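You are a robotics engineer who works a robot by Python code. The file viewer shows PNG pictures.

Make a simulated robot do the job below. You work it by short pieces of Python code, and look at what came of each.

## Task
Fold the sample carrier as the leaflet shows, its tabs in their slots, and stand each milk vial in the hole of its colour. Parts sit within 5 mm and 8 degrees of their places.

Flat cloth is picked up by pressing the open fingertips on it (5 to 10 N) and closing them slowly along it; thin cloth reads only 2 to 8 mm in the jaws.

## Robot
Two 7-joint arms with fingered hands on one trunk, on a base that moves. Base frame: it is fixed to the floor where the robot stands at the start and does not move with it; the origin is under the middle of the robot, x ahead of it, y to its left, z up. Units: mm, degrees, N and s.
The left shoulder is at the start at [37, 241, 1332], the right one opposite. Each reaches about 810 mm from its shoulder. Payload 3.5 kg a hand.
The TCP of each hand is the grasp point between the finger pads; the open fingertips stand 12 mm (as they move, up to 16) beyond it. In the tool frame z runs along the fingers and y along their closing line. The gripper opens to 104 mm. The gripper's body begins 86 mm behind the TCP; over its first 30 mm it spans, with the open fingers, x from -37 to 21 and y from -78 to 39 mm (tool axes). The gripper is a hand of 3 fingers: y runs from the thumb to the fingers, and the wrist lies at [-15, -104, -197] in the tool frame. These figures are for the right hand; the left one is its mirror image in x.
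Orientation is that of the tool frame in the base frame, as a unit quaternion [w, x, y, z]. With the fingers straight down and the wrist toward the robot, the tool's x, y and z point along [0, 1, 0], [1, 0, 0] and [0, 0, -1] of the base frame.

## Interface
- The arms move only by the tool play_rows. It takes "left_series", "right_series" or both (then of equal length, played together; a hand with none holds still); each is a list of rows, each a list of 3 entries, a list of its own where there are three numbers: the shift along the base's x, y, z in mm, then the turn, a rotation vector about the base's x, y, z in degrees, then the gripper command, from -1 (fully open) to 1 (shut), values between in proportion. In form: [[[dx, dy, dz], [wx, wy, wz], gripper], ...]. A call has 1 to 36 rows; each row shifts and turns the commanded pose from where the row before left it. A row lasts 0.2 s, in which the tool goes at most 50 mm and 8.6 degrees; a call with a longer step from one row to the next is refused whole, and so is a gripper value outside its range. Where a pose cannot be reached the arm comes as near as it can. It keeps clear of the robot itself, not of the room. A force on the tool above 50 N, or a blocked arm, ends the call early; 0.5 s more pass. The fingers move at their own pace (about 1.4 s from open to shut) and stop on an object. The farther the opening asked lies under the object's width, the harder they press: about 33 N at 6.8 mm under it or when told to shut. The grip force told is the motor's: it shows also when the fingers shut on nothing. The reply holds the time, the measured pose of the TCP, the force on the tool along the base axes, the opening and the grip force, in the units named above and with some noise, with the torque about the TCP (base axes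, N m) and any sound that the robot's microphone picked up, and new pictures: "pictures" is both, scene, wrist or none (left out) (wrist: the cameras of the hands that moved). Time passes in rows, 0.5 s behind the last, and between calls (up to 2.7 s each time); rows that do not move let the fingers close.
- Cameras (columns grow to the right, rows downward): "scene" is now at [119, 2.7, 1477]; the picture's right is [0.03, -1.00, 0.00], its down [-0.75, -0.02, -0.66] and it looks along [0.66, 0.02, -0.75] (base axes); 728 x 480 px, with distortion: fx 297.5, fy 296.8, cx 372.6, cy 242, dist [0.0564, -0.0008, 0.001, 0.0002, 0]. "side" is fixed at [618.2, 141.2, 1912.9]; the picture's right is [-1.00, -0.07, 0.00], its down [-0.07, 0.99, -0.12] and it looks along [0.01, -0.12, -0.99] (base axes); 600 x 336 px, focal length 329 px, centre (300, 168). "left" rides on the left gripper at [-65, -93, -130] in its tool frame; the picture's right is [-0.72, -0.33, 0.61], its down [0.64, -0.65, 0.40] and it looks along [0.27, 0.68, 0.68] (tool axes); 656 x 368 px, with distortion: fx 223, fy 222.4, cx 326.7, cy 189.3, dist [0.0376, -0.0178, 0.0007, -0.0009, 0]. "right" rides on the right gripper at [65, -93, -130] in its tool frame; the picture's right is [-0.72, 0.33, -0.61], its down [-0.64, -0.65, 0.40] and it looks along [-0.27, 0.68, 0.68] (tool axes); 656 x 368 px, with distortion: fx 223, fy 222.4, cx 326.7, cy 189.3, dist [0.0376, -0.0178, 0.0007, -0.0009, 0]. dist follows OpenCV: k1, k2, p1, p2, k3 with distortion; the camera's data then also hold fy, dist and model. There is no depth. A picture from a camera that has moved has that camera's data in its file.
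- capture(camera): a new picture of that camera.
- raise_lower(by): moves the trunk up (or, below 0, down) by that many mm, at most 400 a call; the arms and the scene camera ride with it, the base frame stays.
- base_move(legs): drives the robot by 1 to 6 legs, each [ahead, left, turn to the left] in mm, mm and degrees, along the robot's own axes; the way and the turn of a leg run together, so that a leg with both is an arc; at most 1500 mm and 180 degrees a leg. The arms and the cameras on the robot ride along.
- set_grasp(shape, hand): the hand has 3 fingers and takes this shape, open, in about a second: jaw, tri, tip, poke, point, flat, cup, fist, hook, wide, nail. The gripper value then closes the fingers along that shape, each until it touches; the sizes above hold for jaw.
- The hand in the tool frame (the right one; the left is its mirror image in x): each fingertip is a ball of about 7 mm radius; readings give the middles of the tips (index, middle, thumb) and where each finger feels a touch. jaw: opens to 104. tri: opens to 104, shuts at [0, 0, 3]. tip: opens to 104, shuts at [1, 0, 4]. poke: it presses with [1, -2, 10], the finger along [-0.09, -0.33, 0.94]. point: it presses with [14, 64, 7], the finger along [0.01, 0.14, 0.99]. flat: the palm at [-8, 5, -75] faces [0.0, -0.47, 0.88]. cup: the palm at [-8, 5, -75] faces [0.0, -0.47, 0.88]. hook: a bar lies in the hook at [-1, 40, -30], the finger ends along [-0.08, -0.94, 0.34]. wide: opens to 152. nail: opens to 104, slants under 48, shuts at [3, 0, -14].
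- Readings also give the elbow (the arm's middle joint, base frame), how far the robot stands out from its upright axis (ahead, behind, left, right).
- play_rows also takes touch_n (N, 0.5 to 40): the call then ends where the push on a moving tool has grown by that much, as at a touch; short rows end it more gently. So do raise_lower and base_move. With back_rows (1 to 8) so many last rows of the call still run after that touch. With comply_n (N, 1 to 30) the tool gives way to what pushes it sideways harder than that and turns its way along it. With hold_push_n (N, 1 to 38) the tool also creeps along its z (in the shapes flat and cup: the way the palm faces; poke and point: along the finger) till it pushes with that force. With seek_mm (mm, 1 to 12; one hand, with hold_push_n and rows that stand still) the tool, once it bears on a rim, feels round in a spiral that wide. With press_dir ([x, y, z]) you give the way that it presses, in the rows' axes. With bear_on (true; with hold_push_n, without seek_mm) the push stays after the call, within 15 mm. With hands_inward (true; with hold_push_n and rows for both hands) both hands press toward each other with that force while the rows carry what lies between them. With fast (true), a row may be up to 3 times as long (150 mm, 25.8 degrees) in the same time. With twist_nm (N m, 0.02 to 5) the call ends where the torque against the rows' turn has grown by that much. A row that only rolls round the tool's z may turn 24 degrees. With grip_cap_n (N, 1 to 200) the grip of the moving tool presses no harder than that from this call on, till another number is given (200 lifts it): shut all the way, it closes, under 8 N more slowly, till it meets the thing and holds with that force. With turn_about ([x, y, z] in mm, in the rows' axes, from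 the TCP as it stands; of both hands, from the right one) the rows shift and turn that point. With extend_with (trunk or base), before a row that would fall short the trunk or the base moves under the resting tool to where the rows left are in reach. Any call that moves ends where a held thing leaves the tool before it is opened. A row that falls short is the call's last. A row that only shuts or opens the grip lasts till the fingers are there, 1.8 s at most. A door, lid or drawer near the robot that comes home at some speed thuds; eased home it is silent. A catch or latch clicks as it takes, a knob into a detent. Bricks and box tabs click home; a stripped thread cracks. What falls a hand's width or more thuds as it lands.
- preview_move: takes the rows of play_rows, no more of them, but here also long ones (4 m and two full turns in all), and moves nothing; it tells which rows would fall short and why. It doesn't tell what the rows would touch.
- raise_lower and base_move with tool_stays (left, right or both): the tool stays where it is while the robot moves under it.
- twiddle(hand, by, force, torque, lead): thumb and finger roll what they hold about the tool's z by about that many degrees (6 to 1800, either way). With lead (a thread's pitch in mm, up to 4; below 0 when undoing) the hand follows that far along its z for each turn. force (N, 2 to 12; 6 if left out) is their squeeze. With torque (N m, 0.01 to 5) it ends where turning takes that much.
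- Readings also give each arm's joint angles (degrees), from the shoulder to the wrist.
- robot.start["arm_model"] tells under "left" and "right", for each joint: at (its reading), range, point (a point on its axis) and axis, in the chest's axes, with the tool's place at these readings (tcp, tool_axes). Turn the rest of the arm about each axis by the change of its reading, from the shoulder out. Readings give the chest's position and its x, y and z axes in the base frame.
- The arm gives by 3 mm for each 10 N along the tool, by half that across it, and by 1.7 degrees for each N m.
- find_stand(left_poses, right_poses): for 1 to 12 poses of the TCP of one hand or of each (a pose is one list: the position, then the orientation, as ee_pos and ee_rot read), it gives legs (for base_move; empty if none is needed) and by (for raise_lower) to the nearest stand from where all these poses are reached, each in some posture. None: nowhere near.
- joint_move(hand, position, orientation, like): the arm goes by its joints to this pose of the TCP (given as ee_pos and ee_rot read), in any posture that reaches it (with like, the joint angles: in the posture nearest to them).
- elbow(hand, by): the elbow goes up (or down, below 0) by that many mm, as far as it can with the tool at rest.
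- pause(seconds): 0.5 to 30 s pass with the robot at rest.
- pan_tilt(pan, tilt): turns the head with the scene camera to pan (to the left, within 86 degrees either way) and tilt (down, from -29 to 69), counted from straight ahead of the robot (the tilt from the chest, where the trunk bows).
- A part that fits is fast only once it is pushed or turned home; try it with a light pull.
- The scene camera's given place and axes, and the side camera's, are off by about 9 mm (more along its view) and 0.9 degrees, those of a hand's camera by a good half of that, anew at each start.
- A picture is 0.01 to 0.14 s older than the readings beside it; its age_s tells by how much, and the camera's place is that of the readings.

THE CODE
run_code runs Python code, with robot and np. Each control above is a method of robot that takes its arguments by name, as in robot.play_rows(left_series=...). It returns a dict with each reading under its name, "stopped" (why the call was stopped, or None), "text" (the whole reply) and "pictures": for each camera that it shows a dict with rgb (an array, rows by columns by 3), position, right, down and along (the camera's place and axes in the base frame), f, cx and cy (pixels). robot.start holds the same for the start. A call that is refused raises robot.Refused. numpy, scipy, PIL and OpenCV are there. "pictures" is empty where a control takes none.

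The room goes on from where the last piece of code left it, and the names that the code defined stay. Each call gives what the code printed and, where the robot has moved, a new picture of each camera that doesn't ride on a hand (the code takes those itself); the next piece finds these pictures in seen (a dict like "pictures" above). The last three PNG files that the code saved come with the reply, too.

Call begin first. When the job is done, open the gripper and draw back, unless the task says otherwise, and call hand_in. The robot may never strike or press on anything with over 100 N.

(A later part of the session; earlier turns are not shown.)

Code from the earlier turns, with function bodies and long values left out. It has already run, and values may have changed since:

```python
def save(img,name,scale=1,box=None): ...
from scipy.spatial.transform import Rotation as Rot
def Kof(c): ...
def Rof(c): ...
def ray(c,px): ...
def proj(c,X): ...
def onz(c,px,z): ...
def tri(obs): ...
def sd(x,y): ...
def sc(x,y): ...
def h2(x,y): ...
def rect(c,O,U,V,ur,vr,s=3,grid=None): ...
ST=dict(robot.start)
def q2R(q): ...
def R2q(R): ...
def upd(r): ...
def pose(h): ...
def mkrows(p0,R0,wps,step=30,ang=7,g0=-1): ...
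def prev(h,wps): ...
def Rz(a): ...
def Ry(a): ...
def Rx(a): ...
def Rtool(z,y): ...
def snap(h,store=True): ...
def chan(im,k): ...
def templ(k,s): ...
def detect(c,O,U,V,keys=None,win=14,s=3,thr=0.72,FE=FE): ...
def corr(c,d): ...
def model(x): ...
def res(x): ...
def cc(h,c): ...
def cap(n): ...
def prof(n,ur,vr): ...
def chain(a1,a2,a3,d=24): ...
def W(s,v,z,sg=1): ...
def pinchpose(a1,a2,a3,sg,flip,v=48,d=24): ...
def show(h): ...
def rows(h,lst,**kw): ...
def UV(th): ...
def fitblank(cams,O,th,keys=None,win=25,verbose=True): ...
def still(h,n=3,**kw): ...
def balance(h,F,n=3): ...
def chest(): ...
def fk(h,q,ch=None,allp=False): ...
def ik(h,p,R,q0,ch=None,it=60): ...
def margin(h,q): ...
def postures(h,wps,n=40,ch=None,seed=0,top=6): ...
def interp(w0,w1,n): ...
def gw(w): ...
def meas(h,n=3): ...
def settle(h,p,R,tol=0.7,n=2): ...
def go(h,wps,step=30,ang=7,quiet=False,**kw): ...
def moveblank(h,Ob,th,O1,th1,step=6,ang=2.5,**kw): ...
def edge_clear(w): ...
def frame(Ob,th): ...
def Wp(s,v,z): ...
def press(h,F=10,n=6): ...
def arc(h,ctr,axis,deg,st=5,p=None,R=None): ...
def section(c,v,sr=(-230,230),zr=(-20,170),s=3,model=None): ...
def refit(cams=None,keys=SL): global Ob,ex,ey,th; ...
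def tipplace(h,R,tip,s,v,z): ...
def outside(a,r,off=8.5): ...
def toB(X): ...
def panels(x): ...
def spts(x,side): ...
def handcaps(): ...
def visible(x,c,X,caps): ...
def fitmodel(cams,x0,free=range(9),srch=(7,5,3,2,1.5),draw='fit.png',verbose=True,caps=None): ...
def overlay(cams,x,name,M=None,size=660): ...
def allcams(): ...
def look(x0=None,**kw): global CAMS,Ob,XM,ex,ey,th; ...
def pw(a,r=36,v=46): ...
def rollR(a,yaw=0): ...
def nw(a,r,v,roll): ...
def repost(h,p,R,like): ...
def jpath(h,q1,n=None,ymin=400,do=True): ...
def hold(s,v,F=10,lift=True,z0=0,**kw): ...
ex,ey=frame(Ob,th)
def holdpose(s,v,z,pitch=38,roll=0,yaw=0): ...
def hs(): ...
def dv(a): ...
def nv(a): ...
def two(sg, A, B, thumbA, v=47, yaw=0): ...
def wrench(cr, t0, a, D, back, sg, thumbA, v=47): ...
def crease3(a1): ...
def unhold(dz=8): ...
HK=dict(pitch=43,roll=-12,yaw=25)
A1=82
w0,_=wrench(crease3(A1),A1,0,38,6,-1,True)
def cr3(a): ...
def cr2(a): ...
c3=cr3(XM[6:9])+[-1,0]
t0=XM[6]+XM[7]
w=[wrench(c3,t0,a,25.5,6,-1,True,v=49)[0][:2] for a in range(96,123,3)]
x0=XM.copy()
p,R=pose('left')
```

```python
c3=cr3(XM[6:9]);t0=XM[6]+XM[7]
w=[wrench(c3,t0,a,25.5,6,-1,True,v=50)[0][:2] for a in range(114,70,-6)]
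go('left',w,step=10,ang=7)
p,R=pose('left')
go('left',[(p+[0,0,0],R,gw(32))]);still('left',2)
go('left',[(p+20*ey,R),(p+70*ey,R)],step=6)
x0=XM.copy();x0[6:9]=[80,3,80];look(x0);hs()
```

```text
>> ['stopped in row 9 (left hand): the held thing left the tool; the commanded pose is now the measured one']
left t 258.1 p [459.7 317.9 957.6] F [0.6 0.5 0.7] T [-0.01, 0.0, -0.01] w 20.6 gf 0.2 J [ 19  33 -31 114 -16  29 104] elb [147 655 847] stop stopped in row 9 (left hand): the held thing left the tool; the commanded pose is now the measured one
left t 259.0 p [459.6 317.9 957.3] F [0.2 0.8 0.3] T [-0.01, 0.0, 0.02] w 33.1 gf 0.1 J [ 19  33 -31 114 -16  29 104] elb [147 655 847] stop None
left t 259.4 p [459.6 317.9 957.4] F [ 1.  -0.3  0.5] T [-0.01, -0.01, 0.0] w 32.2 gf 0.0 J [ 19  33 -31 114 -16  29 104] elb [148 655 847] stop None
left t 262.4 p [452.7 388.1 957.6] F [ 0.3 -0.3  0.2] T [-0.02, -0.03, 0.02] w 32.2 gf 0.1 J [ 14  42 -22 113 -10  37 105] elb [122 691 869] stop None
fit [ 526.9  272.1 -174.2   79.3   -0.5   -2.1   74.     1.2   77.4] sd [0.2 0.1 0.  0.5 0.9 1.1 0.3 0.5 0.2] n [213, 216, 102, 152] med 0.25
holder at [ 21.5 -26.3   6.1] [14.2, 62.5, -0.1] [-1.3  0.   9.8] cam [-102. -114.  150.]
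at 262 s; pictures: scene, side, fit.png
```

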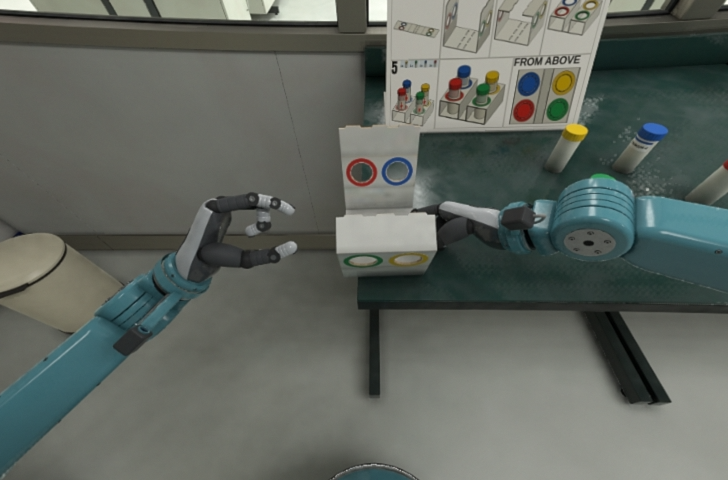

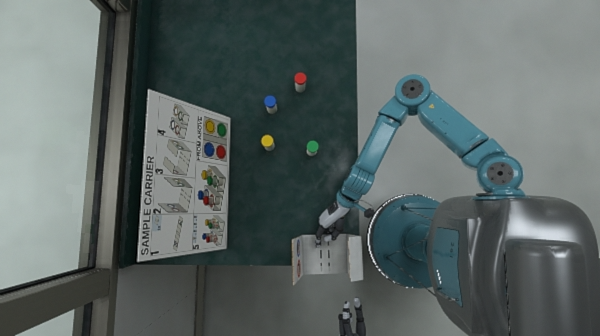

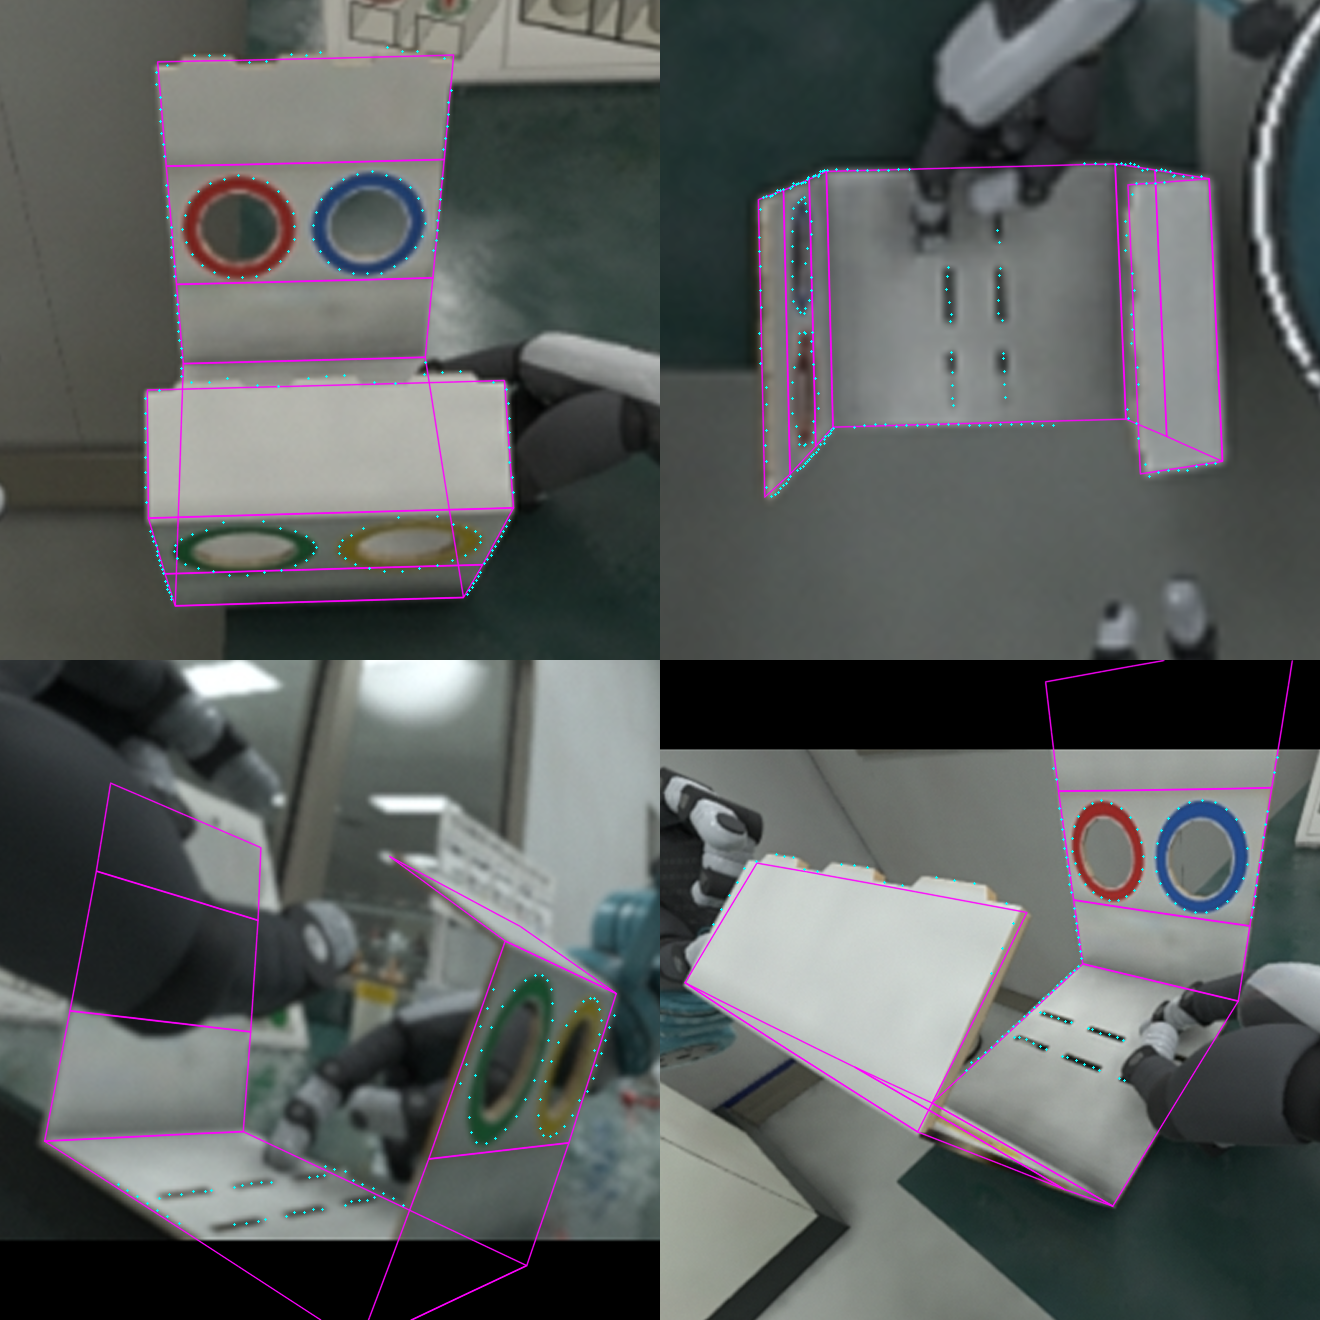

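```python
unhold()
A1=80
w0,_=wrench(crease3(A1),A1,0,38,6,1,False)
p,R=pose('left');go('left',[([500,500,950],R)],step=25)
q,e=ik('left',w0[0]+110*ey,w0[1],[88,25,-65,42,-48,100,-47]);print(q,e)
jpath('left',q,ymin=390)
look(XM)
print(prev('left',[wrench(crease3(A1),A1,a,D,6,1,False)[0][:2] for a,D in((0,38),(30,38),(60,33),(90,28),(122,26))]))
```

```text
left t 264.8 p [500.2 500.3 951.3] F [ 0.2  0.6 -0.3] T [0.02, 0.02, 0.02] w 32.5 gf 0.0 J [ 22  48 -19  92  -5  56 111] elb [149 721 904] stop None
[ 87.24  34.41 -64.53  51.82 -48.82  99.65 -47.04] 0.15197935869204401
swept [378. 427. 843.] [ 693.  619. 1000.]
left t 269.4 p [598.2 441.4 964.4] F [ 0.6 -0.1 -0.4] T [-0.04, -0.03, 0.02] w 32.5 gf 0.0 J [ 87  34 -63  52 -50 100 -47] elb [ 350  664 1041] stop None
fit [ 526.7  271.  -173.5   78.4    1.6   -1.4   72.6    2.6   75.5] sd [0.2 0.1 0.  0.4 0.7 0.8 0.4 0.6 0.3] n [213, 217, 177, 154] med 0.25
every row is in reach
left fingertips at the last pose, as now bent (base frame): [[609.0, 327.0, 936.0], [575.0, 374.0, 936.0], [564.0, 323.0, 951.0]]
at 269 s; pictures: scene, side, fit.png
```

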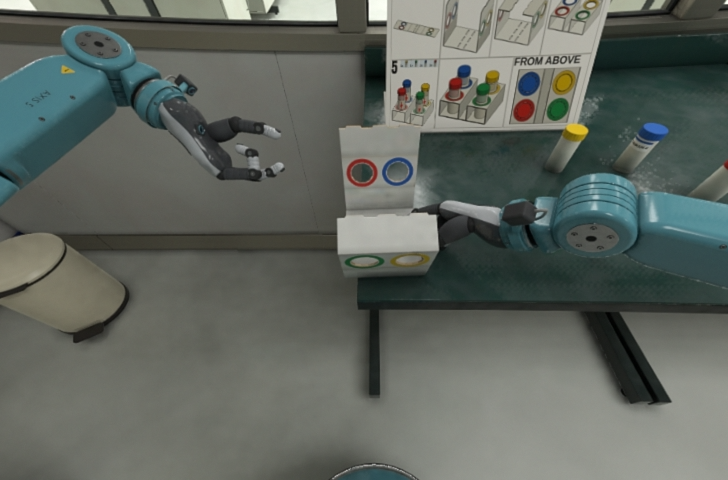

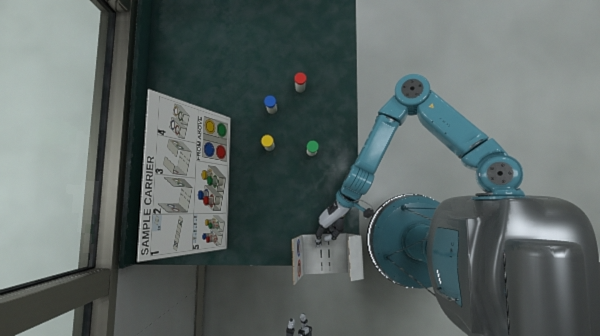

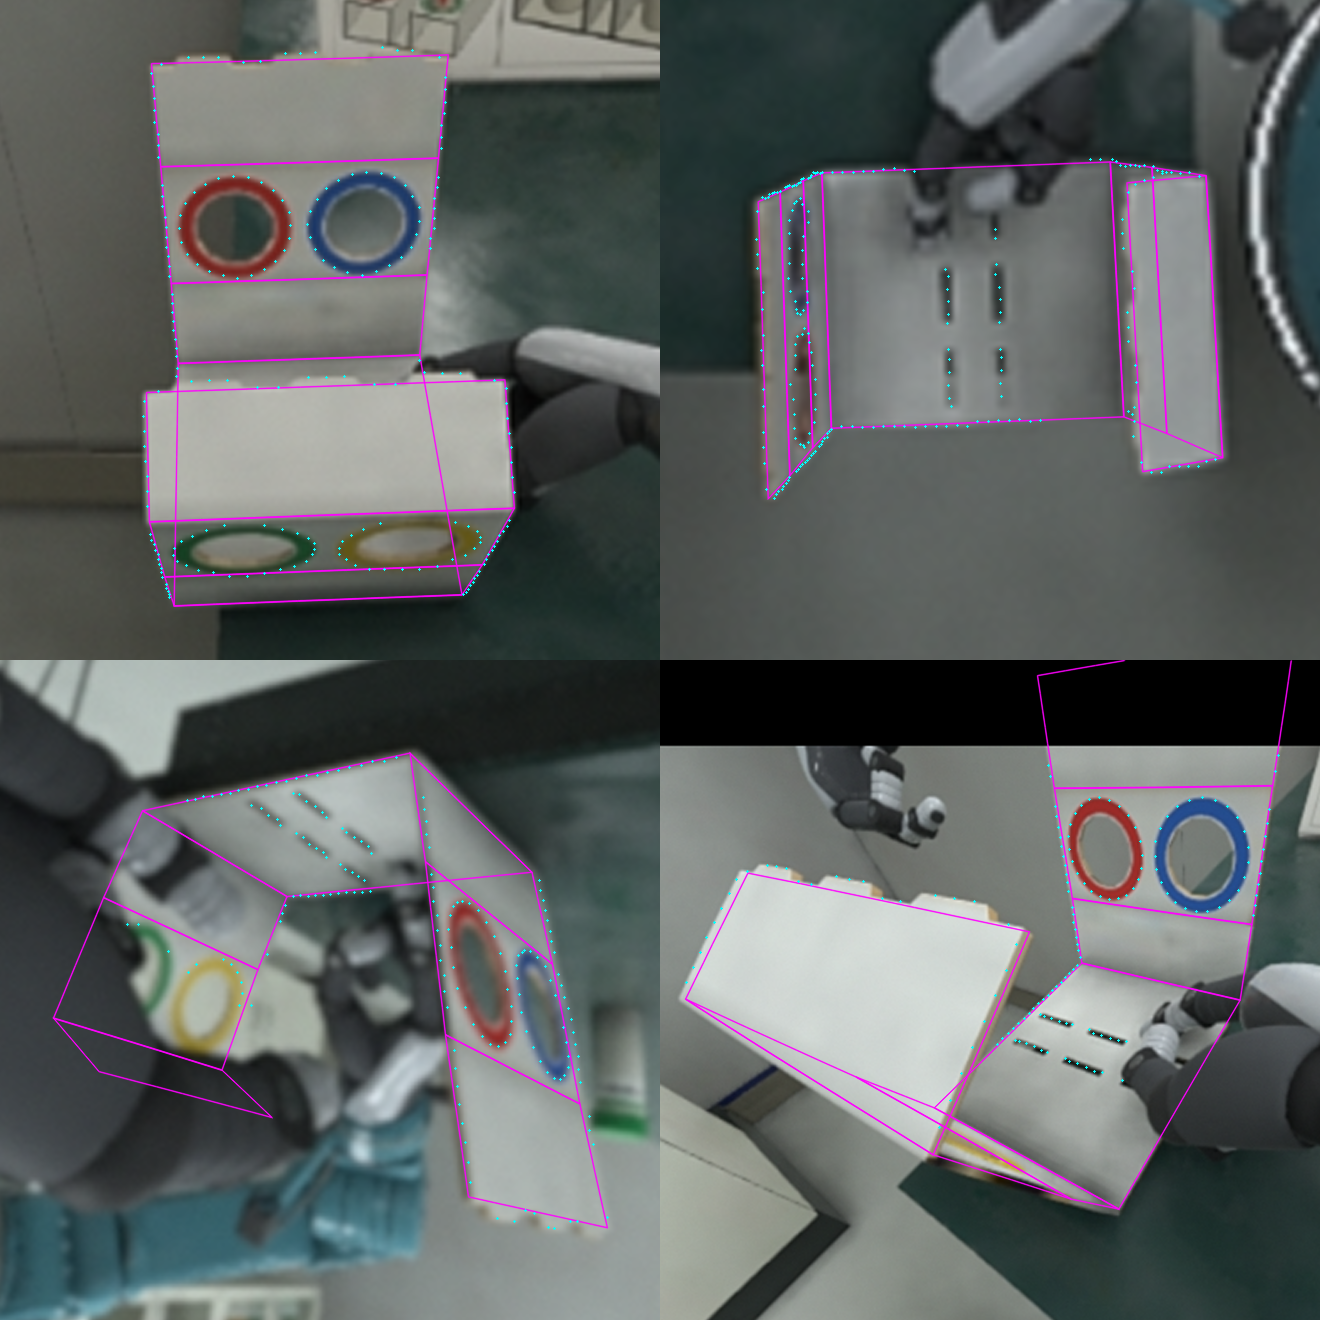

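```python
w0,_=wrench(crease3(A1),A1,0,38,6,1,False)
go('left',[(w0[0]+45*ey,w0[1],gw(40))],step=15,ang=4)
hold(20,-25,lift=False,**HK)
look(XM,draw=None)
A1=float(np.degrees(np.arctan2(*(cr3(XM[3:6])-[70,-1.5])[::-1])));print(A1)
w0,_=wrench(crease3(A1),A1,0,38,6,1,False)
go('left',[(w0[0]+25*ey,w0[1])],step=6,quiet=True)
go('left',[(w0[0],w0[1])],step=4,touch_n=3)
rows('left',[[[0,0,0],[0,0,0],w0[2]]]*2)
w=[wrench(crease3(A1+a/15),A1+a/15,a,D,6,1,False)[0] for a,D in[(a,38) for a in range(4,41,4)]+[(a,33) for a in range(44,69,4)]]
go('left',w,step=10,ang=7);hs();print(ST['left_fingertips'],ST.get('left_touch'))
x0=XM.copy();x0[3:6]=[80,10,52];look(x0)
p,R=pose('left');print([toB(p+R@np.array(f)).round(1) for f in ST['left_fingertips']])
```

```text
left t 271.0 p [606.4 376.1 964. ] F [ 0.2 -0.6 -1.4] T [0.01, -0.01, 0.03] w 38.5 gf 0.0 J [ 86  30 -63  57 -51  92 -41] elb [ 362  642 1036] stop None
right t 274.6 p [495.8 214.6 854.7] F [-1.8  0.1 10.9] T [0.38, -0.65, 0.06] w 0.0 gf 0.1 J [ 77  55 -80 116  82 -35  54] elb [ 329 -196 1019] stop None
holder at [ 20.4 -24.3   5.1] [15.1, 62.3, -0.8] [-1.8  0.1 10.9] cam [ -94. -122.  148.]
fit [ 528.   273.3 -174.1   78.7    1.1   -1.    72.2    4.1   75.4] sd [0.2 0.1 0.  0.4 0.6 0.7 0.4 0.6 0.3] n [211, 219, 156, 165] med 0.26
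79.26991388195754
left t 277.5 p [614.7 334.4 963.9] F [ 0.2 -0.3 -0.4] T [-0.02, 0.0, -0.04] w 38.5 gf 0.1 J [ 87  24 -64  54 -52  90 -39] elb [ 375  617 1036] stop None
left t 279.4 p [612.6 334.  964.7] F [-0.6  0.6  0.8] T [-0.04, 0.02, -0.01] w 18.7 gf 3.4 J [ 87  24 -64  54 -52  90 -39] elb [ 379  612 1038] stop None
left t 284.0 p [587.4 328.6 963.7] F [-1.5 -1.4  0.9] T [-0.04, 0.12, 0.02] w 16.9 gf 0.8 J [ 76  46 -65 104 -88  42 -58] elb [ 298  710 1006] stop None
holder at [ 19.3 -25.4   6.2] [14.5, 61.8, 0.6] [2.  0.7 8.8] cam [ -94. -124.  151.]
[[-0.2, 14.1, 4.0], [8.0, -4.5, -48.7], [-4.4, -15.1, 2.5]] [[-4.7, 21.7, -3.7], None, [2.1, -13.3, 2.0]]
fit [ 531.9  274.6 -180.4   84.     7.4   54.3   72.6    4.2   71.6] sd [0.2 0.1 0.1 0.7 1.4 1.6 0.3 0.5 0.3] n [153, 119, 26, 151] med 0.27
[array([62.8, 51. , 98.2]), array([ 40.9, 101.8, 109.9]), array([ 51.6,  51.5, 125.6])]
at 284 s; pictures: scene, side, fit.png
```

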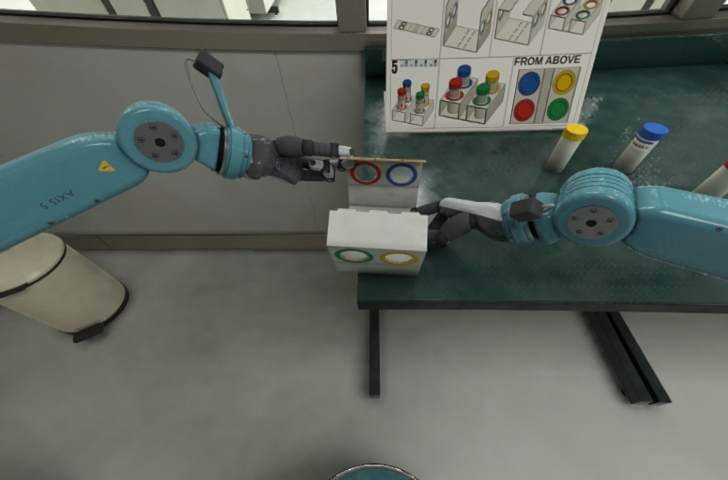

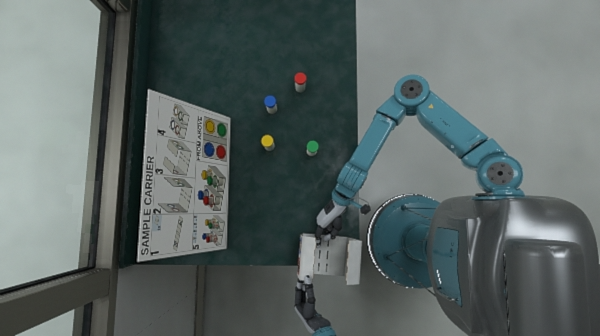

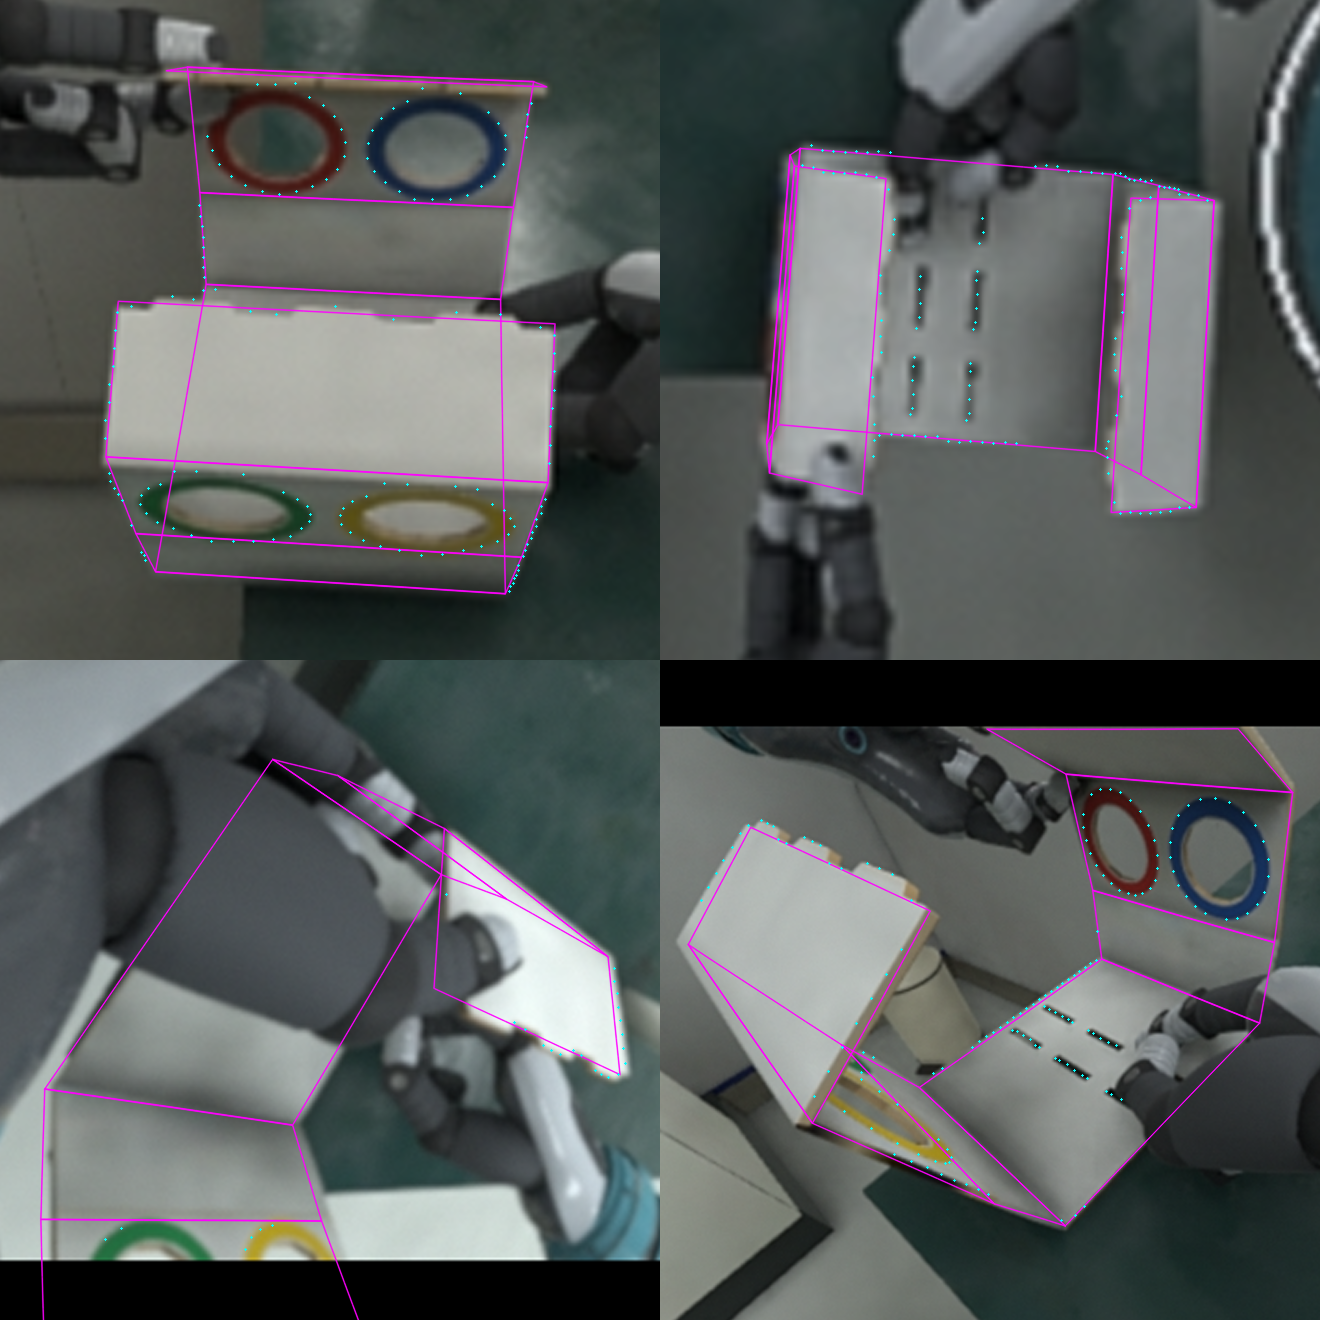

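```python
def wrench(cr,t0,a,D,back,sg,thumbA,v=47,off=8.5):
    back=max(back,(8.5-off*np.cos(np.radians(a)))/max(np.sin(np.radians(a)),1e-3) if a>45 else 0)
    A=cr-back*dv(t0)+off*nv(t0);Q=cr-8.5*nv(t0+a)-A;d=dv(t0+a);b=Q@d
    rp=-b+np.sqrt(max(0,b*b-Q@Q+D*D));B=cr-8.5*nv(t0+a)+rp*d
    w,_=two(sg,A,B,thumbA,v);return w,rp
look(XM,draw=None)
c3=cr3(XM[3:6])+[-2,0];t0=XM[3]+XM[4]
w=[wrench(c3,t0,a,28,3,1,False,v=50,off=10.5) for a in range(62,103,4)];print([round(r) for _,r in w]);w=[a[:2] for a,_ in w]
p,R=pose('left');print(toB(p),toB(w[0][0]),Rot.from_matrix(w[0][1]@R.T).as_rotvec(degrees=True))
go('left',w,step=5,ang=4);hs();print(ST['left_fingertips'],ST.get('left_touch'))
x0=XM.copy();x0[3:6]=[82,12,92];look(x0)
p,R=pose('left');print([toB(p+R@np.array(f)).round(1) for f in ST['left_fingertips']])
```

```text
fit [ 532.   274.6 -180.3   84.     7.3   54.6   72.4    4.5   71.5] sd [0.2 0.1 0.1 0.7 1.3 1.5 0.3 0.5 0.3] n [150, 119, 26, 152] med 0.26
[30, 30, 30, 31, 31, 32, 32, 33, 33, 34, 35]
[ 55.07  54.31 110.3 ] [ 55.05  53.4  109.19] [ 0.16  4.21 -6.06]
left t 287.7 p [580.5 329.6 948.7] F [-1.2 -0.1  2.1] T [0.01, 0.02, 0.03] w 16.9 gf 0.7 J [ 62  47 -60 106 -92  21 -95] elb [272 714 966] stop None
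holder at [ 19.4 -24.6   6.7] [14.4, 63.4, -0.3] [ 0.8 -0.4  9.7] cam [ -84. -135.  151.]
[[-1.1, 12.6, 3.1], [8.0, -4.5, -48.7], [-2.5, -15.9, 2.8]] [[-4.0, 23.0, -4.5], None, [2.5, -12.5, 3.3]]
fit [ 532.3  274.8 -181.3   80.2   19.    83.4   72.5    4.5   71.1] sd [0.2 0.1 0.1 0.6 1.  0.8 0.4 0.6 0.4] n [122, 149, 29, 159] med 0.26
[array([59. , 53. , 91.3]), array([ 38.4, 104.3,  89.7]), array([ 33.5,  52.7, 104. ])]
at 288 s; pictures: scene, side, fit.png
```

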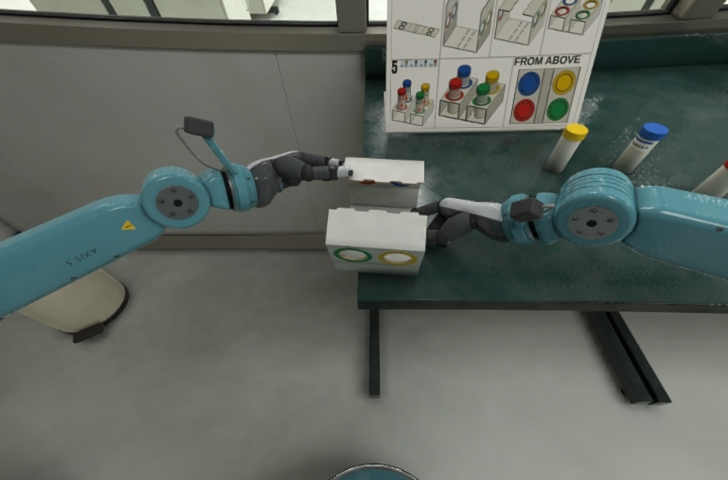

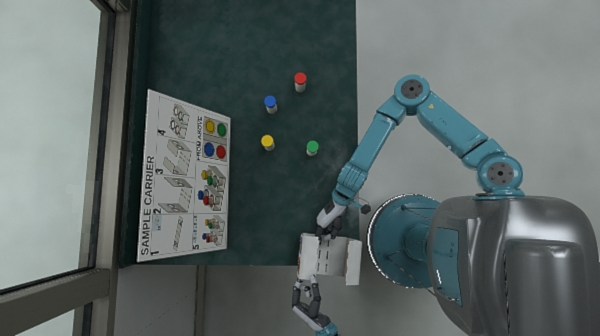

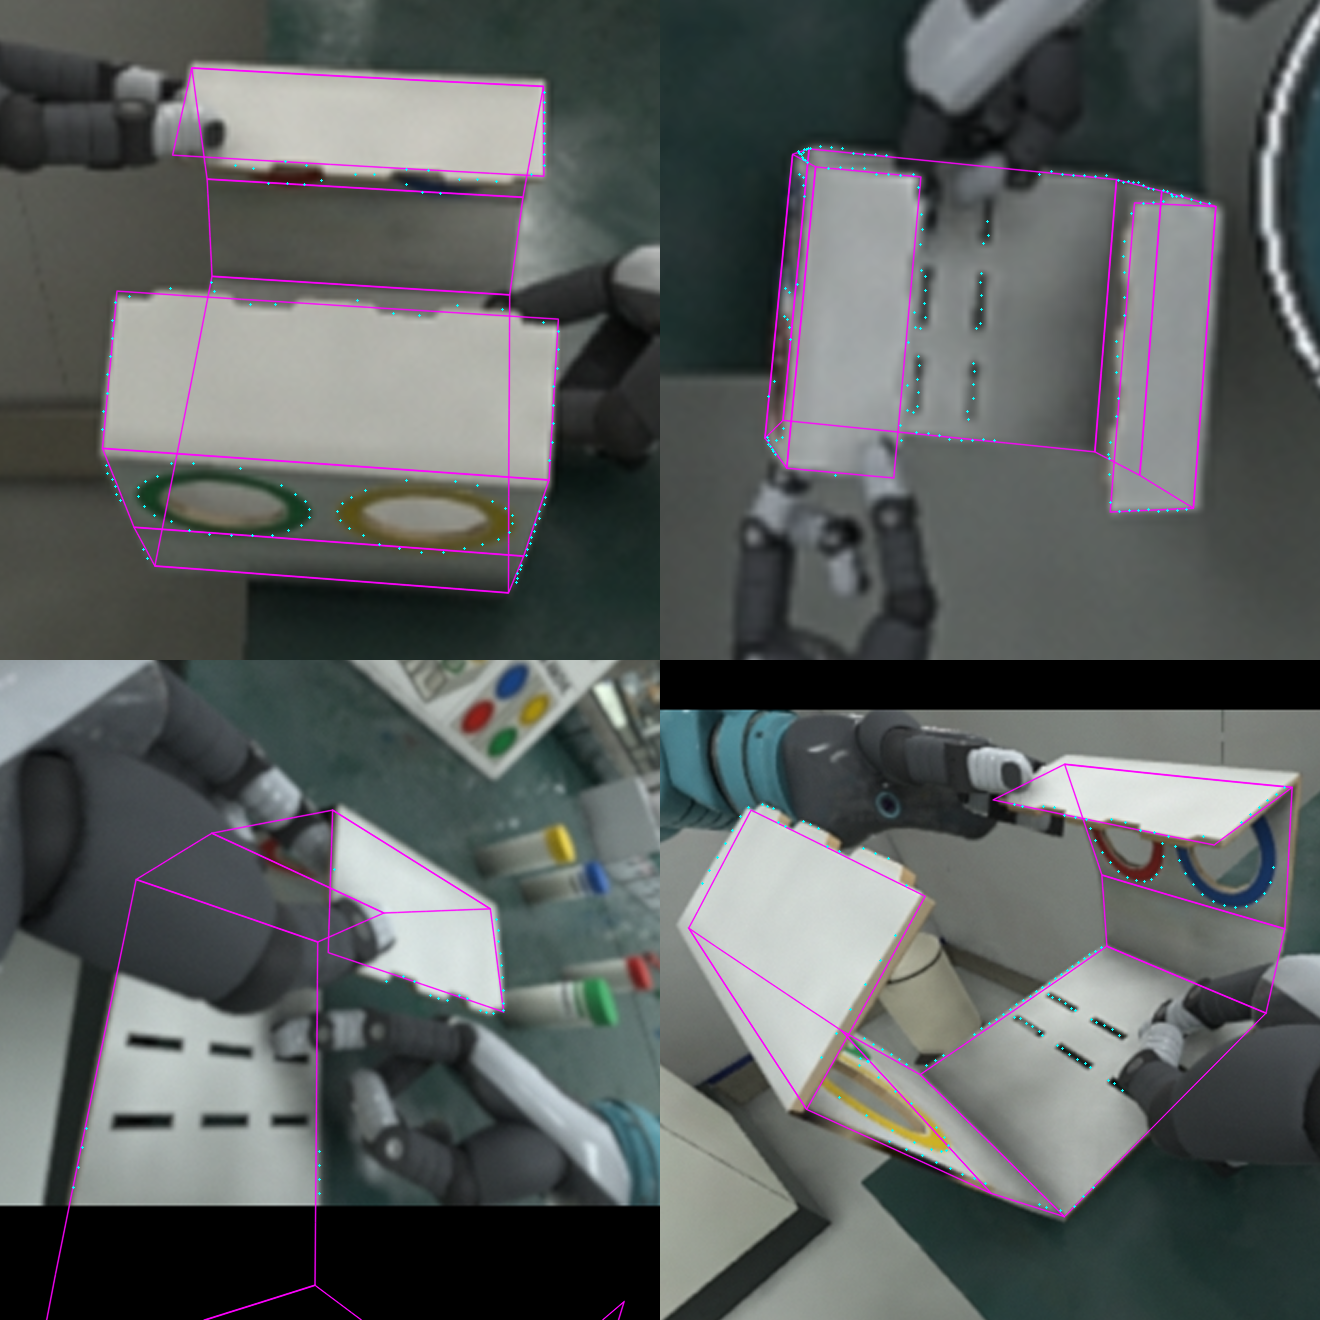

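```python
c3=cr3(XM[3:6]);t0=XM[3]+XM[4]
w=[wrench(c3+[(a-88)/12,0],t0-(a-88)/10,a,28,3,1,False,v=50,off=10.5) for a in range(91,122,3)];print([round(r) for _,r in w]);w=[a[:2] for a,_ in w]
p,R=pose('left');print(toB(p),toB(w[0][0]),Rot.from_matrix(w[0][1]@R.T).as_rotvec(degrees=True))
go('left',w,step=5,ang=4);hs();print(ST['left_fingertips'],ST.get('left_touch'))
x0=XM.copy();x0[3:6]=[80,17,113];look(x0)
p,R=pose('left');print([toB(p+R@np.array(f)).round(1) for f in ST['left_fingertips']])
```

```text
[33, 33, 34, 34, 35, 36, 36, 37, 38, 39, 40]
[46.95 55.81 95.3 ] [47.56 53.4  96.16] [ 0.13  3.82 -1.4 ]
left t 290.5 p [582.8 326.5 936.7] F [-1.8  2.3  2.8] T [-0.02, 0.04, 0.03] w 16.8 gf 0.9 J [  45   36  -42   99  -71   21 -150] elb [244 670 899] stop None
holder at [ 18.8 -27.1   5.2] [13.8, 62.3, 0.0] [ 1.3 -1.  10.1] cam [ -82. -138.  151.]
[[-1.1, 12.8, 2.7], [8.0, -4.5, -48.7], [-2.4, -15.7, 3.9]] [[-1.0, 26.3, -5.8], None, [3.2, -12.2, 3.2]]
fit [ 531.6  274.3 -183.8   82.7    9.4  119.3   73.9    1.7   76. ] sd [0.2 0.1 0.1 0.7 1.2 0.8 0.3 0.4 0.3] n [125, 109, 28, 178] med 0.25
[array([60.5, 53.4, 84.2]), array([ 40.8, 104. ,  75.7]), array([32.1, 50.9, 85.9])]
at 291 s; pictures: scene, side, fit.png
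```

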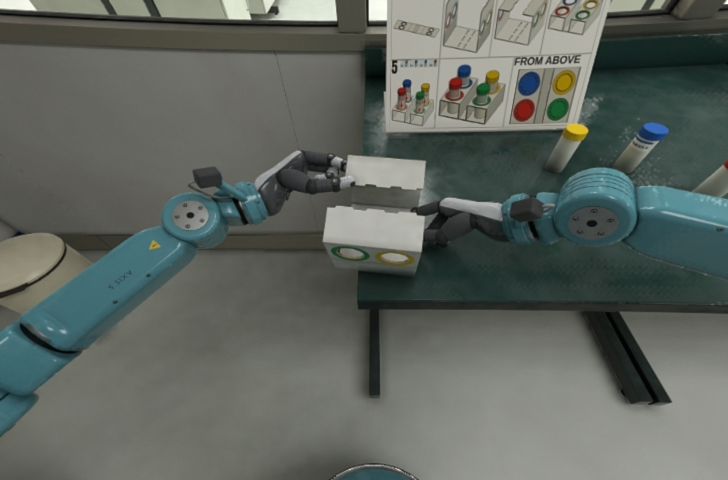

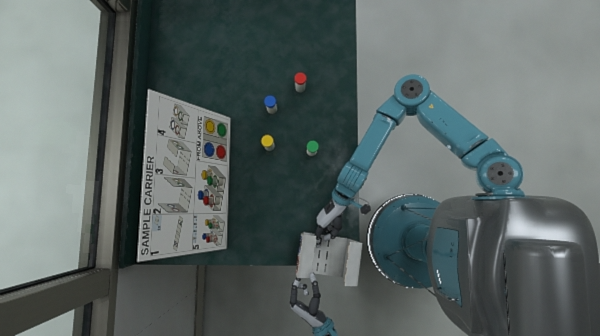

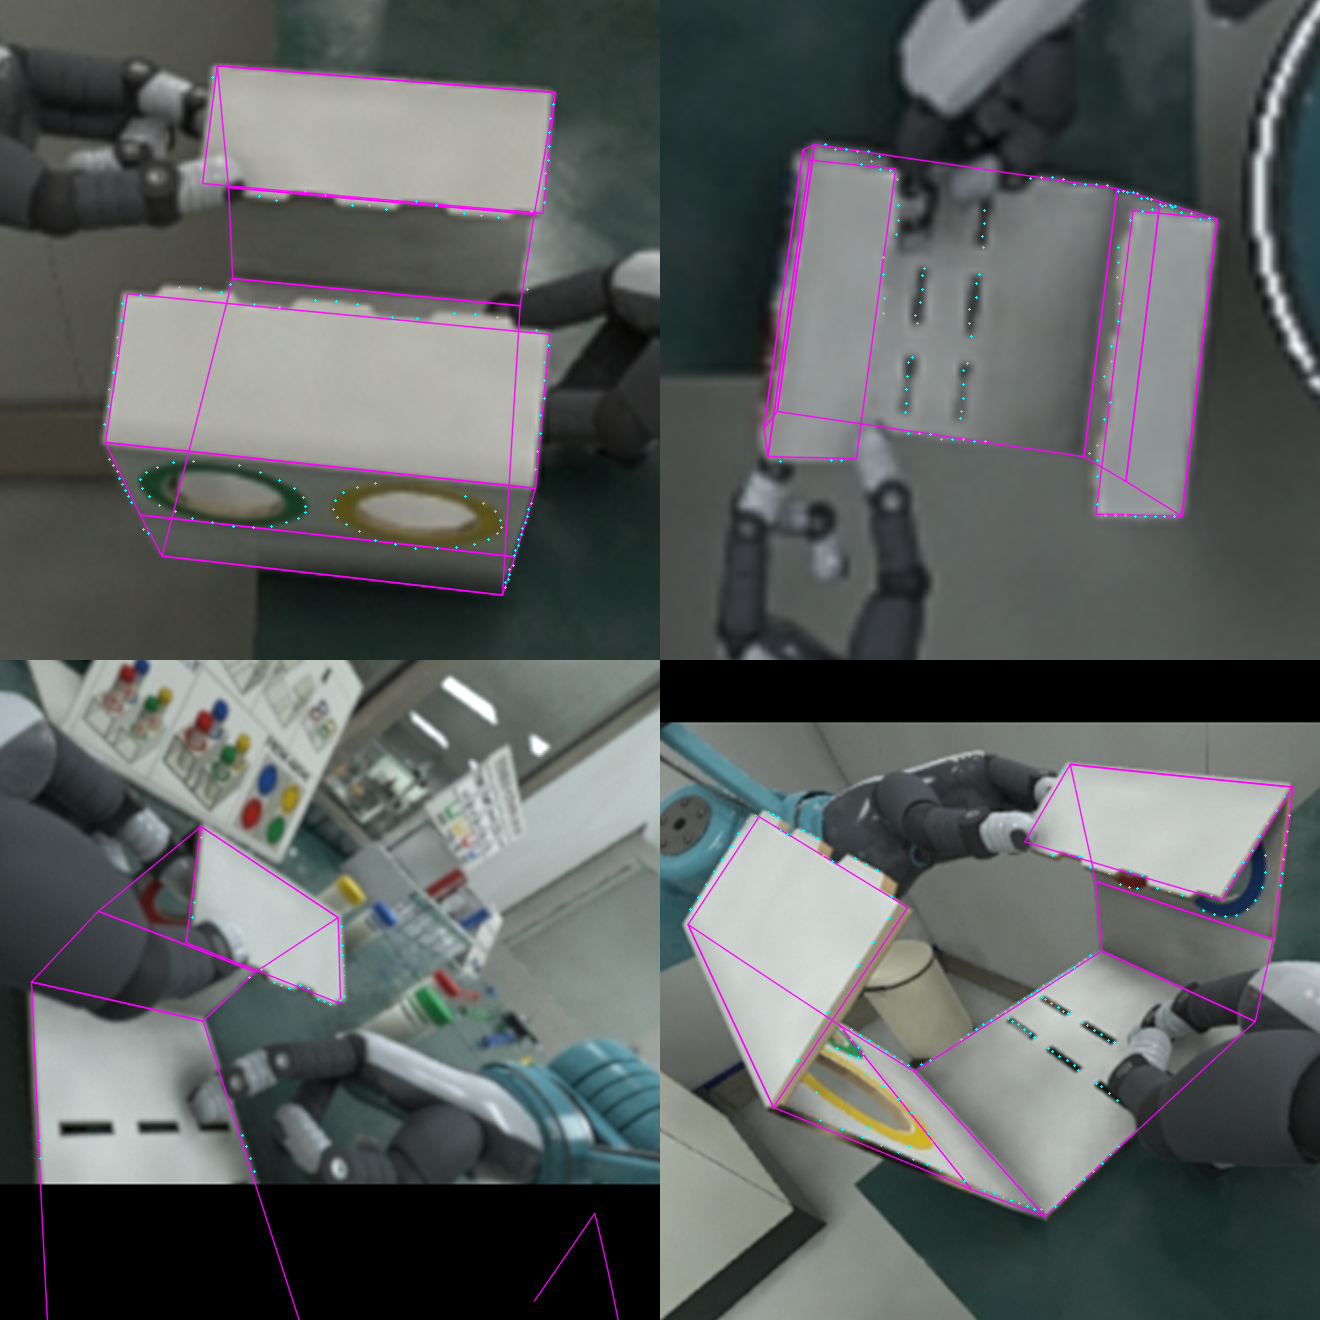

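```python
c3=cr3(XM[3:6]);t0=XM[3]+XM[4]
w=[wrench(c3,t0,a,28,3,1,False,v=51,off=10.5)[0][:2] for a in range(114,70,-6)]
go('left',w,step=10,ang=7)
p,R=pose('left')
go('left',[(p-3*ex+[0,0,2],R,gw(30))]);still('left',2)
go('left',[(p+20*ey-3*ex,R),(p+70*ey,R)],step=6)
x0=XM.copy();x0[3:6]=[78,3,80];look(x0);hs()
```

```text
>> ['stopped in row 8 (left hand): the held thing left the tool; the commanded pose is now the measured one']
left t 292.5 p [589.6 324.9 952.2] F [0.5 0.3 0.7] T [-0.03, 0.01, 0.04] w 19.2 gf 0.0 J [ 70  45 -64 100 -79  31 -95] elb [291 705 986] stop stopped in row 8 (left hand): the held thing left the tool; the commanded pose is now the measured one
left t 293.3 p [586.1 324.5 955.1] F [0.1 0.2 0. ] T [-0.03, 0.0, 0.02] w 30.0 gf 0.0 J [ 70  45 -64 101 -80  31 -94] elb [294 707 986] stop None
left t 294.0 p [586.1 324.3 955.4] F [ 0.2  0.1 -0.4] T [0.02, 0.0, 0.0] w 29.2 gf 0.1 J [ 70  45 -64 101 -80  31 -94] elb [294 707 986] stop None
left t 296.8 p [591.7 394.3 951.2] F [-0.2 -0.3 -0.8] T [-0.01, -0.01, -0.01] w 29.3 gf 0.0 J [  65   50  -55   95  -66   40 -110] elb [267 726 983] stop None
fit [ 532.6  275.1 -184.8   81.1    1.6   80.4   73.9    1.5   76.3] sd [0.2 0.1 0.1 0.4 0.7 0.6 0.3 0.5 0.3] n [172, 138, 76, 189] med 0.26
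holder at [ 20.8 -26.6   5.3] [13.7, 63.0, -0.6] [ 0.8 -1.2 10.7] cam [ -74. -143.  150.]
at 297 s; pictures: scene, side, fit.png
```

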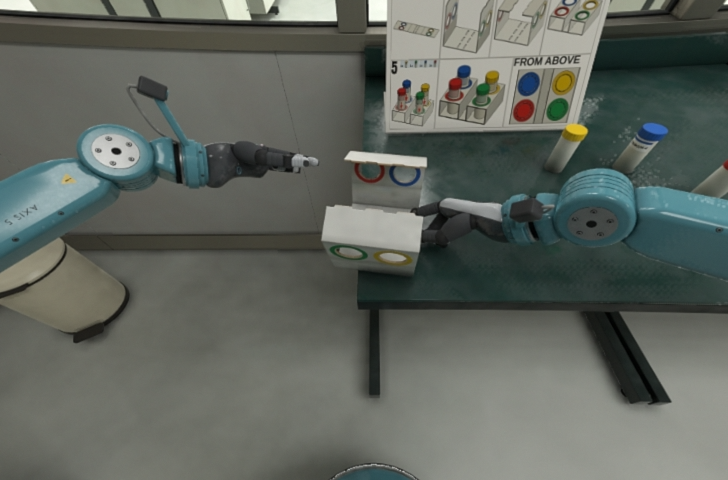

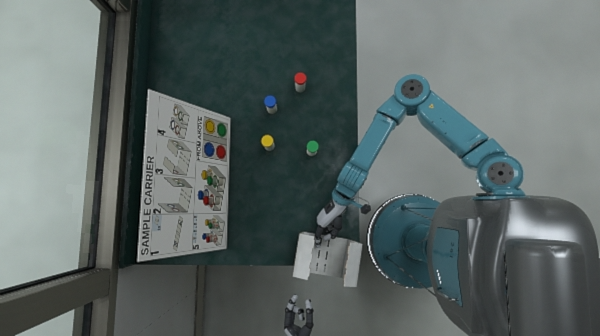

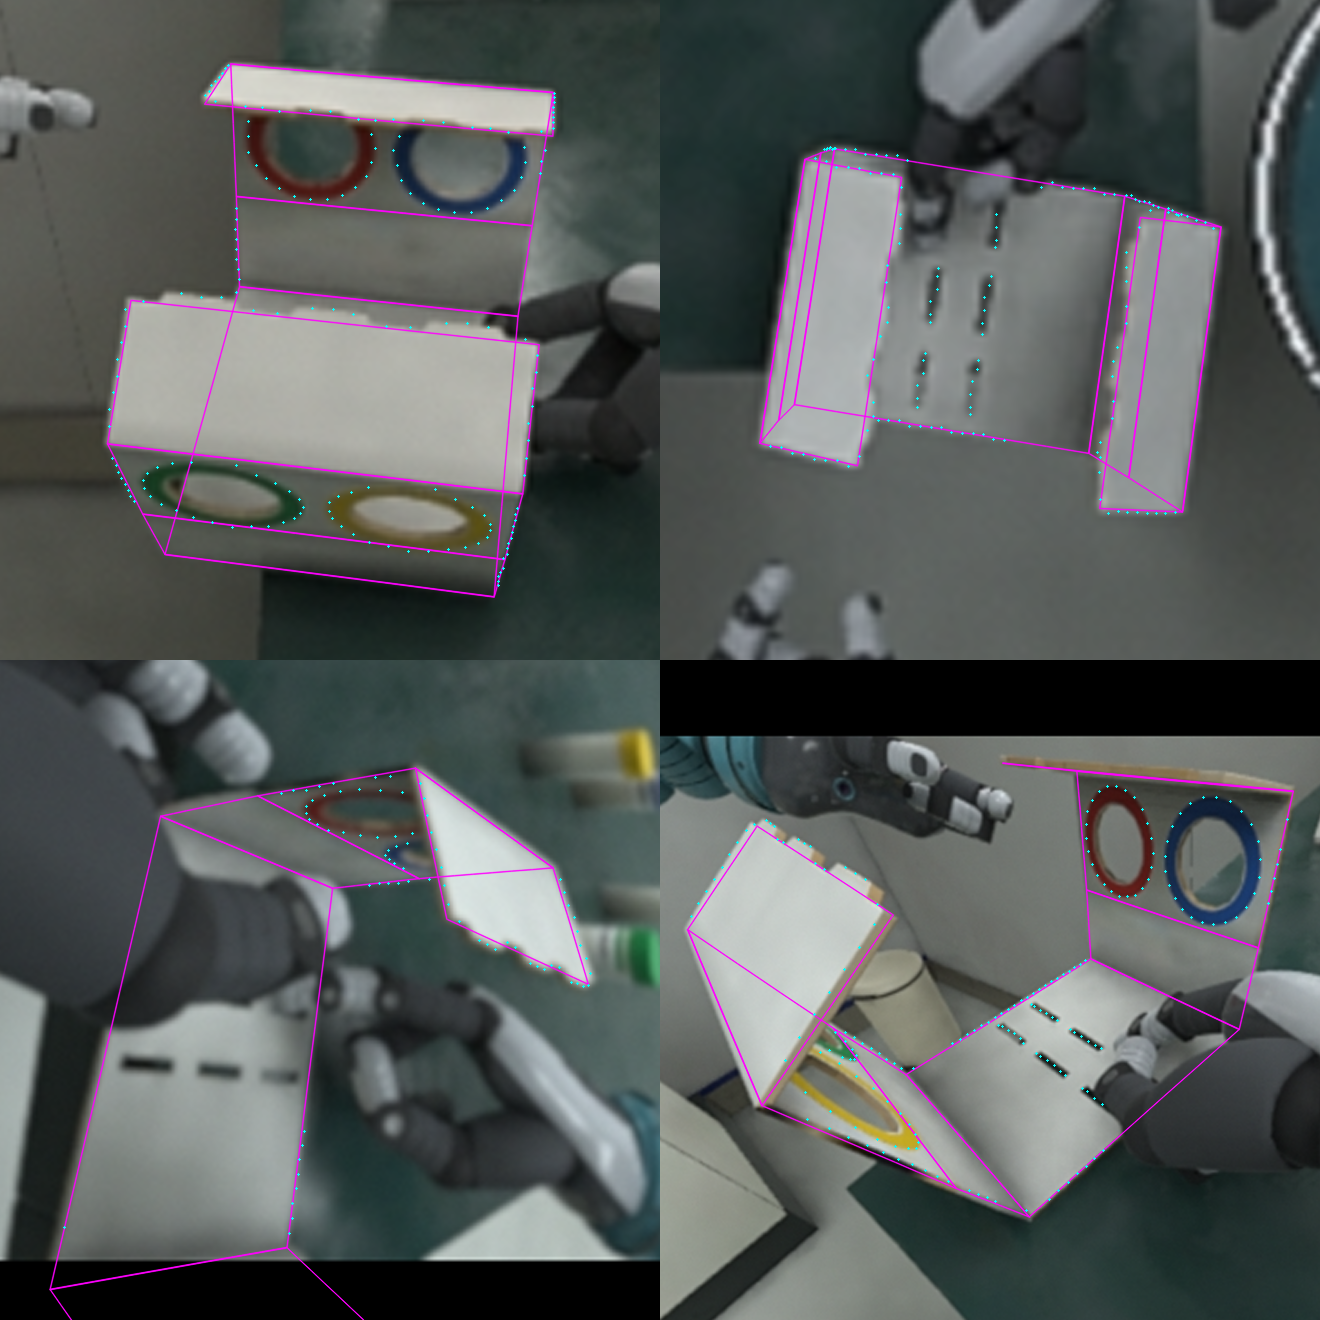

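```python
HK=dict(pitch=43,roll=-12,yaw=30)
ph,Rh=holdpose(-23,-38,0,**HK)
for nm,q in dict(thumbtip=[17.7,31.5,-26.4],ip=[15,10,-27],tm=[10,-8,-60],pip=[-12,-5,-25],mcp=[12,30,-68],cam=[65,-93,-130]).items(): print(nm,toB(ph+Rh@q).round())
print(ph+Rh@[-15,-104,-197],prev('right',[(ph+[0,0,10],Rh)]))
p,R=pose('right');go('right',[(p+[0,0,8],R),(p+[0,0,8]-14*ey,R)],step=6)
hold(-23,-38,F=18,lift=False,**HK)
look(XM)
a1=XM[3];c2=cr2(XM[3:6])
w=[wrench(c2,a1,a,44,4,1,False,v=49,off=8.5+3*a/90) for a in (0,30,60,90,103)];print([round(r) for _,r in w])
print(prev('left',[(w[0][0][0]+60*ey,w[0][0][1])]+[a[:2] for a,_ in w]))
```

```text
thumbtip [-43. -64.  32.]
ip [-62. -74.  34.]
tm [ -65. -105.   56.]
pip [-72. -97.  15.]
mcp [-28. -95.  57.]
cam [-126. -143.  156.]
[413.16  40.13 999.08] every row is in reach
right fingertips at the last pose, as now bent (base frame): [[504.0, 239.0, 863.0], [459.0, 166.0, 898.0], [483.0, 215.0, 890.0]]
right t 298.3 p [491.6 198.9 860.3] F [-0.5  0.5  2.9] T [0.07, -0.1, 0.03] w 96.1 gf 0.0 J [ 77  57 -79 116  86 -36  51] elb [ 322 -206 1025] stop None
right t 302.6 p [449.8 212.6 851.1] F [-0.8  0.9 16. ] T [0.59, -1.1, 0.0] w 0.0 gf 0.0 J [ 69  60 -78 130  55 -35  80] elb [ 301 -218 1008] stop None
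holder at [-22.  -34.    6.1] [18.9, 63.3, -1.3] [-0.8  0.9 16. ] cam [-131. -146.  142.]
fit [ 529.9  266.  -185.3   80.4    3.5   75.3   73.5    2.7   75.7] sd [0.3 0.1 0.1 0.5 0.9 0.9 0.4 0.5 0.3] n [188, 133, 84, 161] med 0.25
[37, 41, 48, 52, 55]
left hand would fall short: row 1, 2 (row 1: the arm is stretched; short by 3.0 mm and 4.0 degrees; another posture of the arm reaches the last pose; with extend_with the robot looks for a place from which the rows are in reach)
left fingertips at the last pose, as now bent (base frame): [[600.0, 308.0, 887.0], [579.0, 362.0, 887.0], [558.0, 313.0, 902.0]]
at 303 s; pictures: scene, side, fit.png
```

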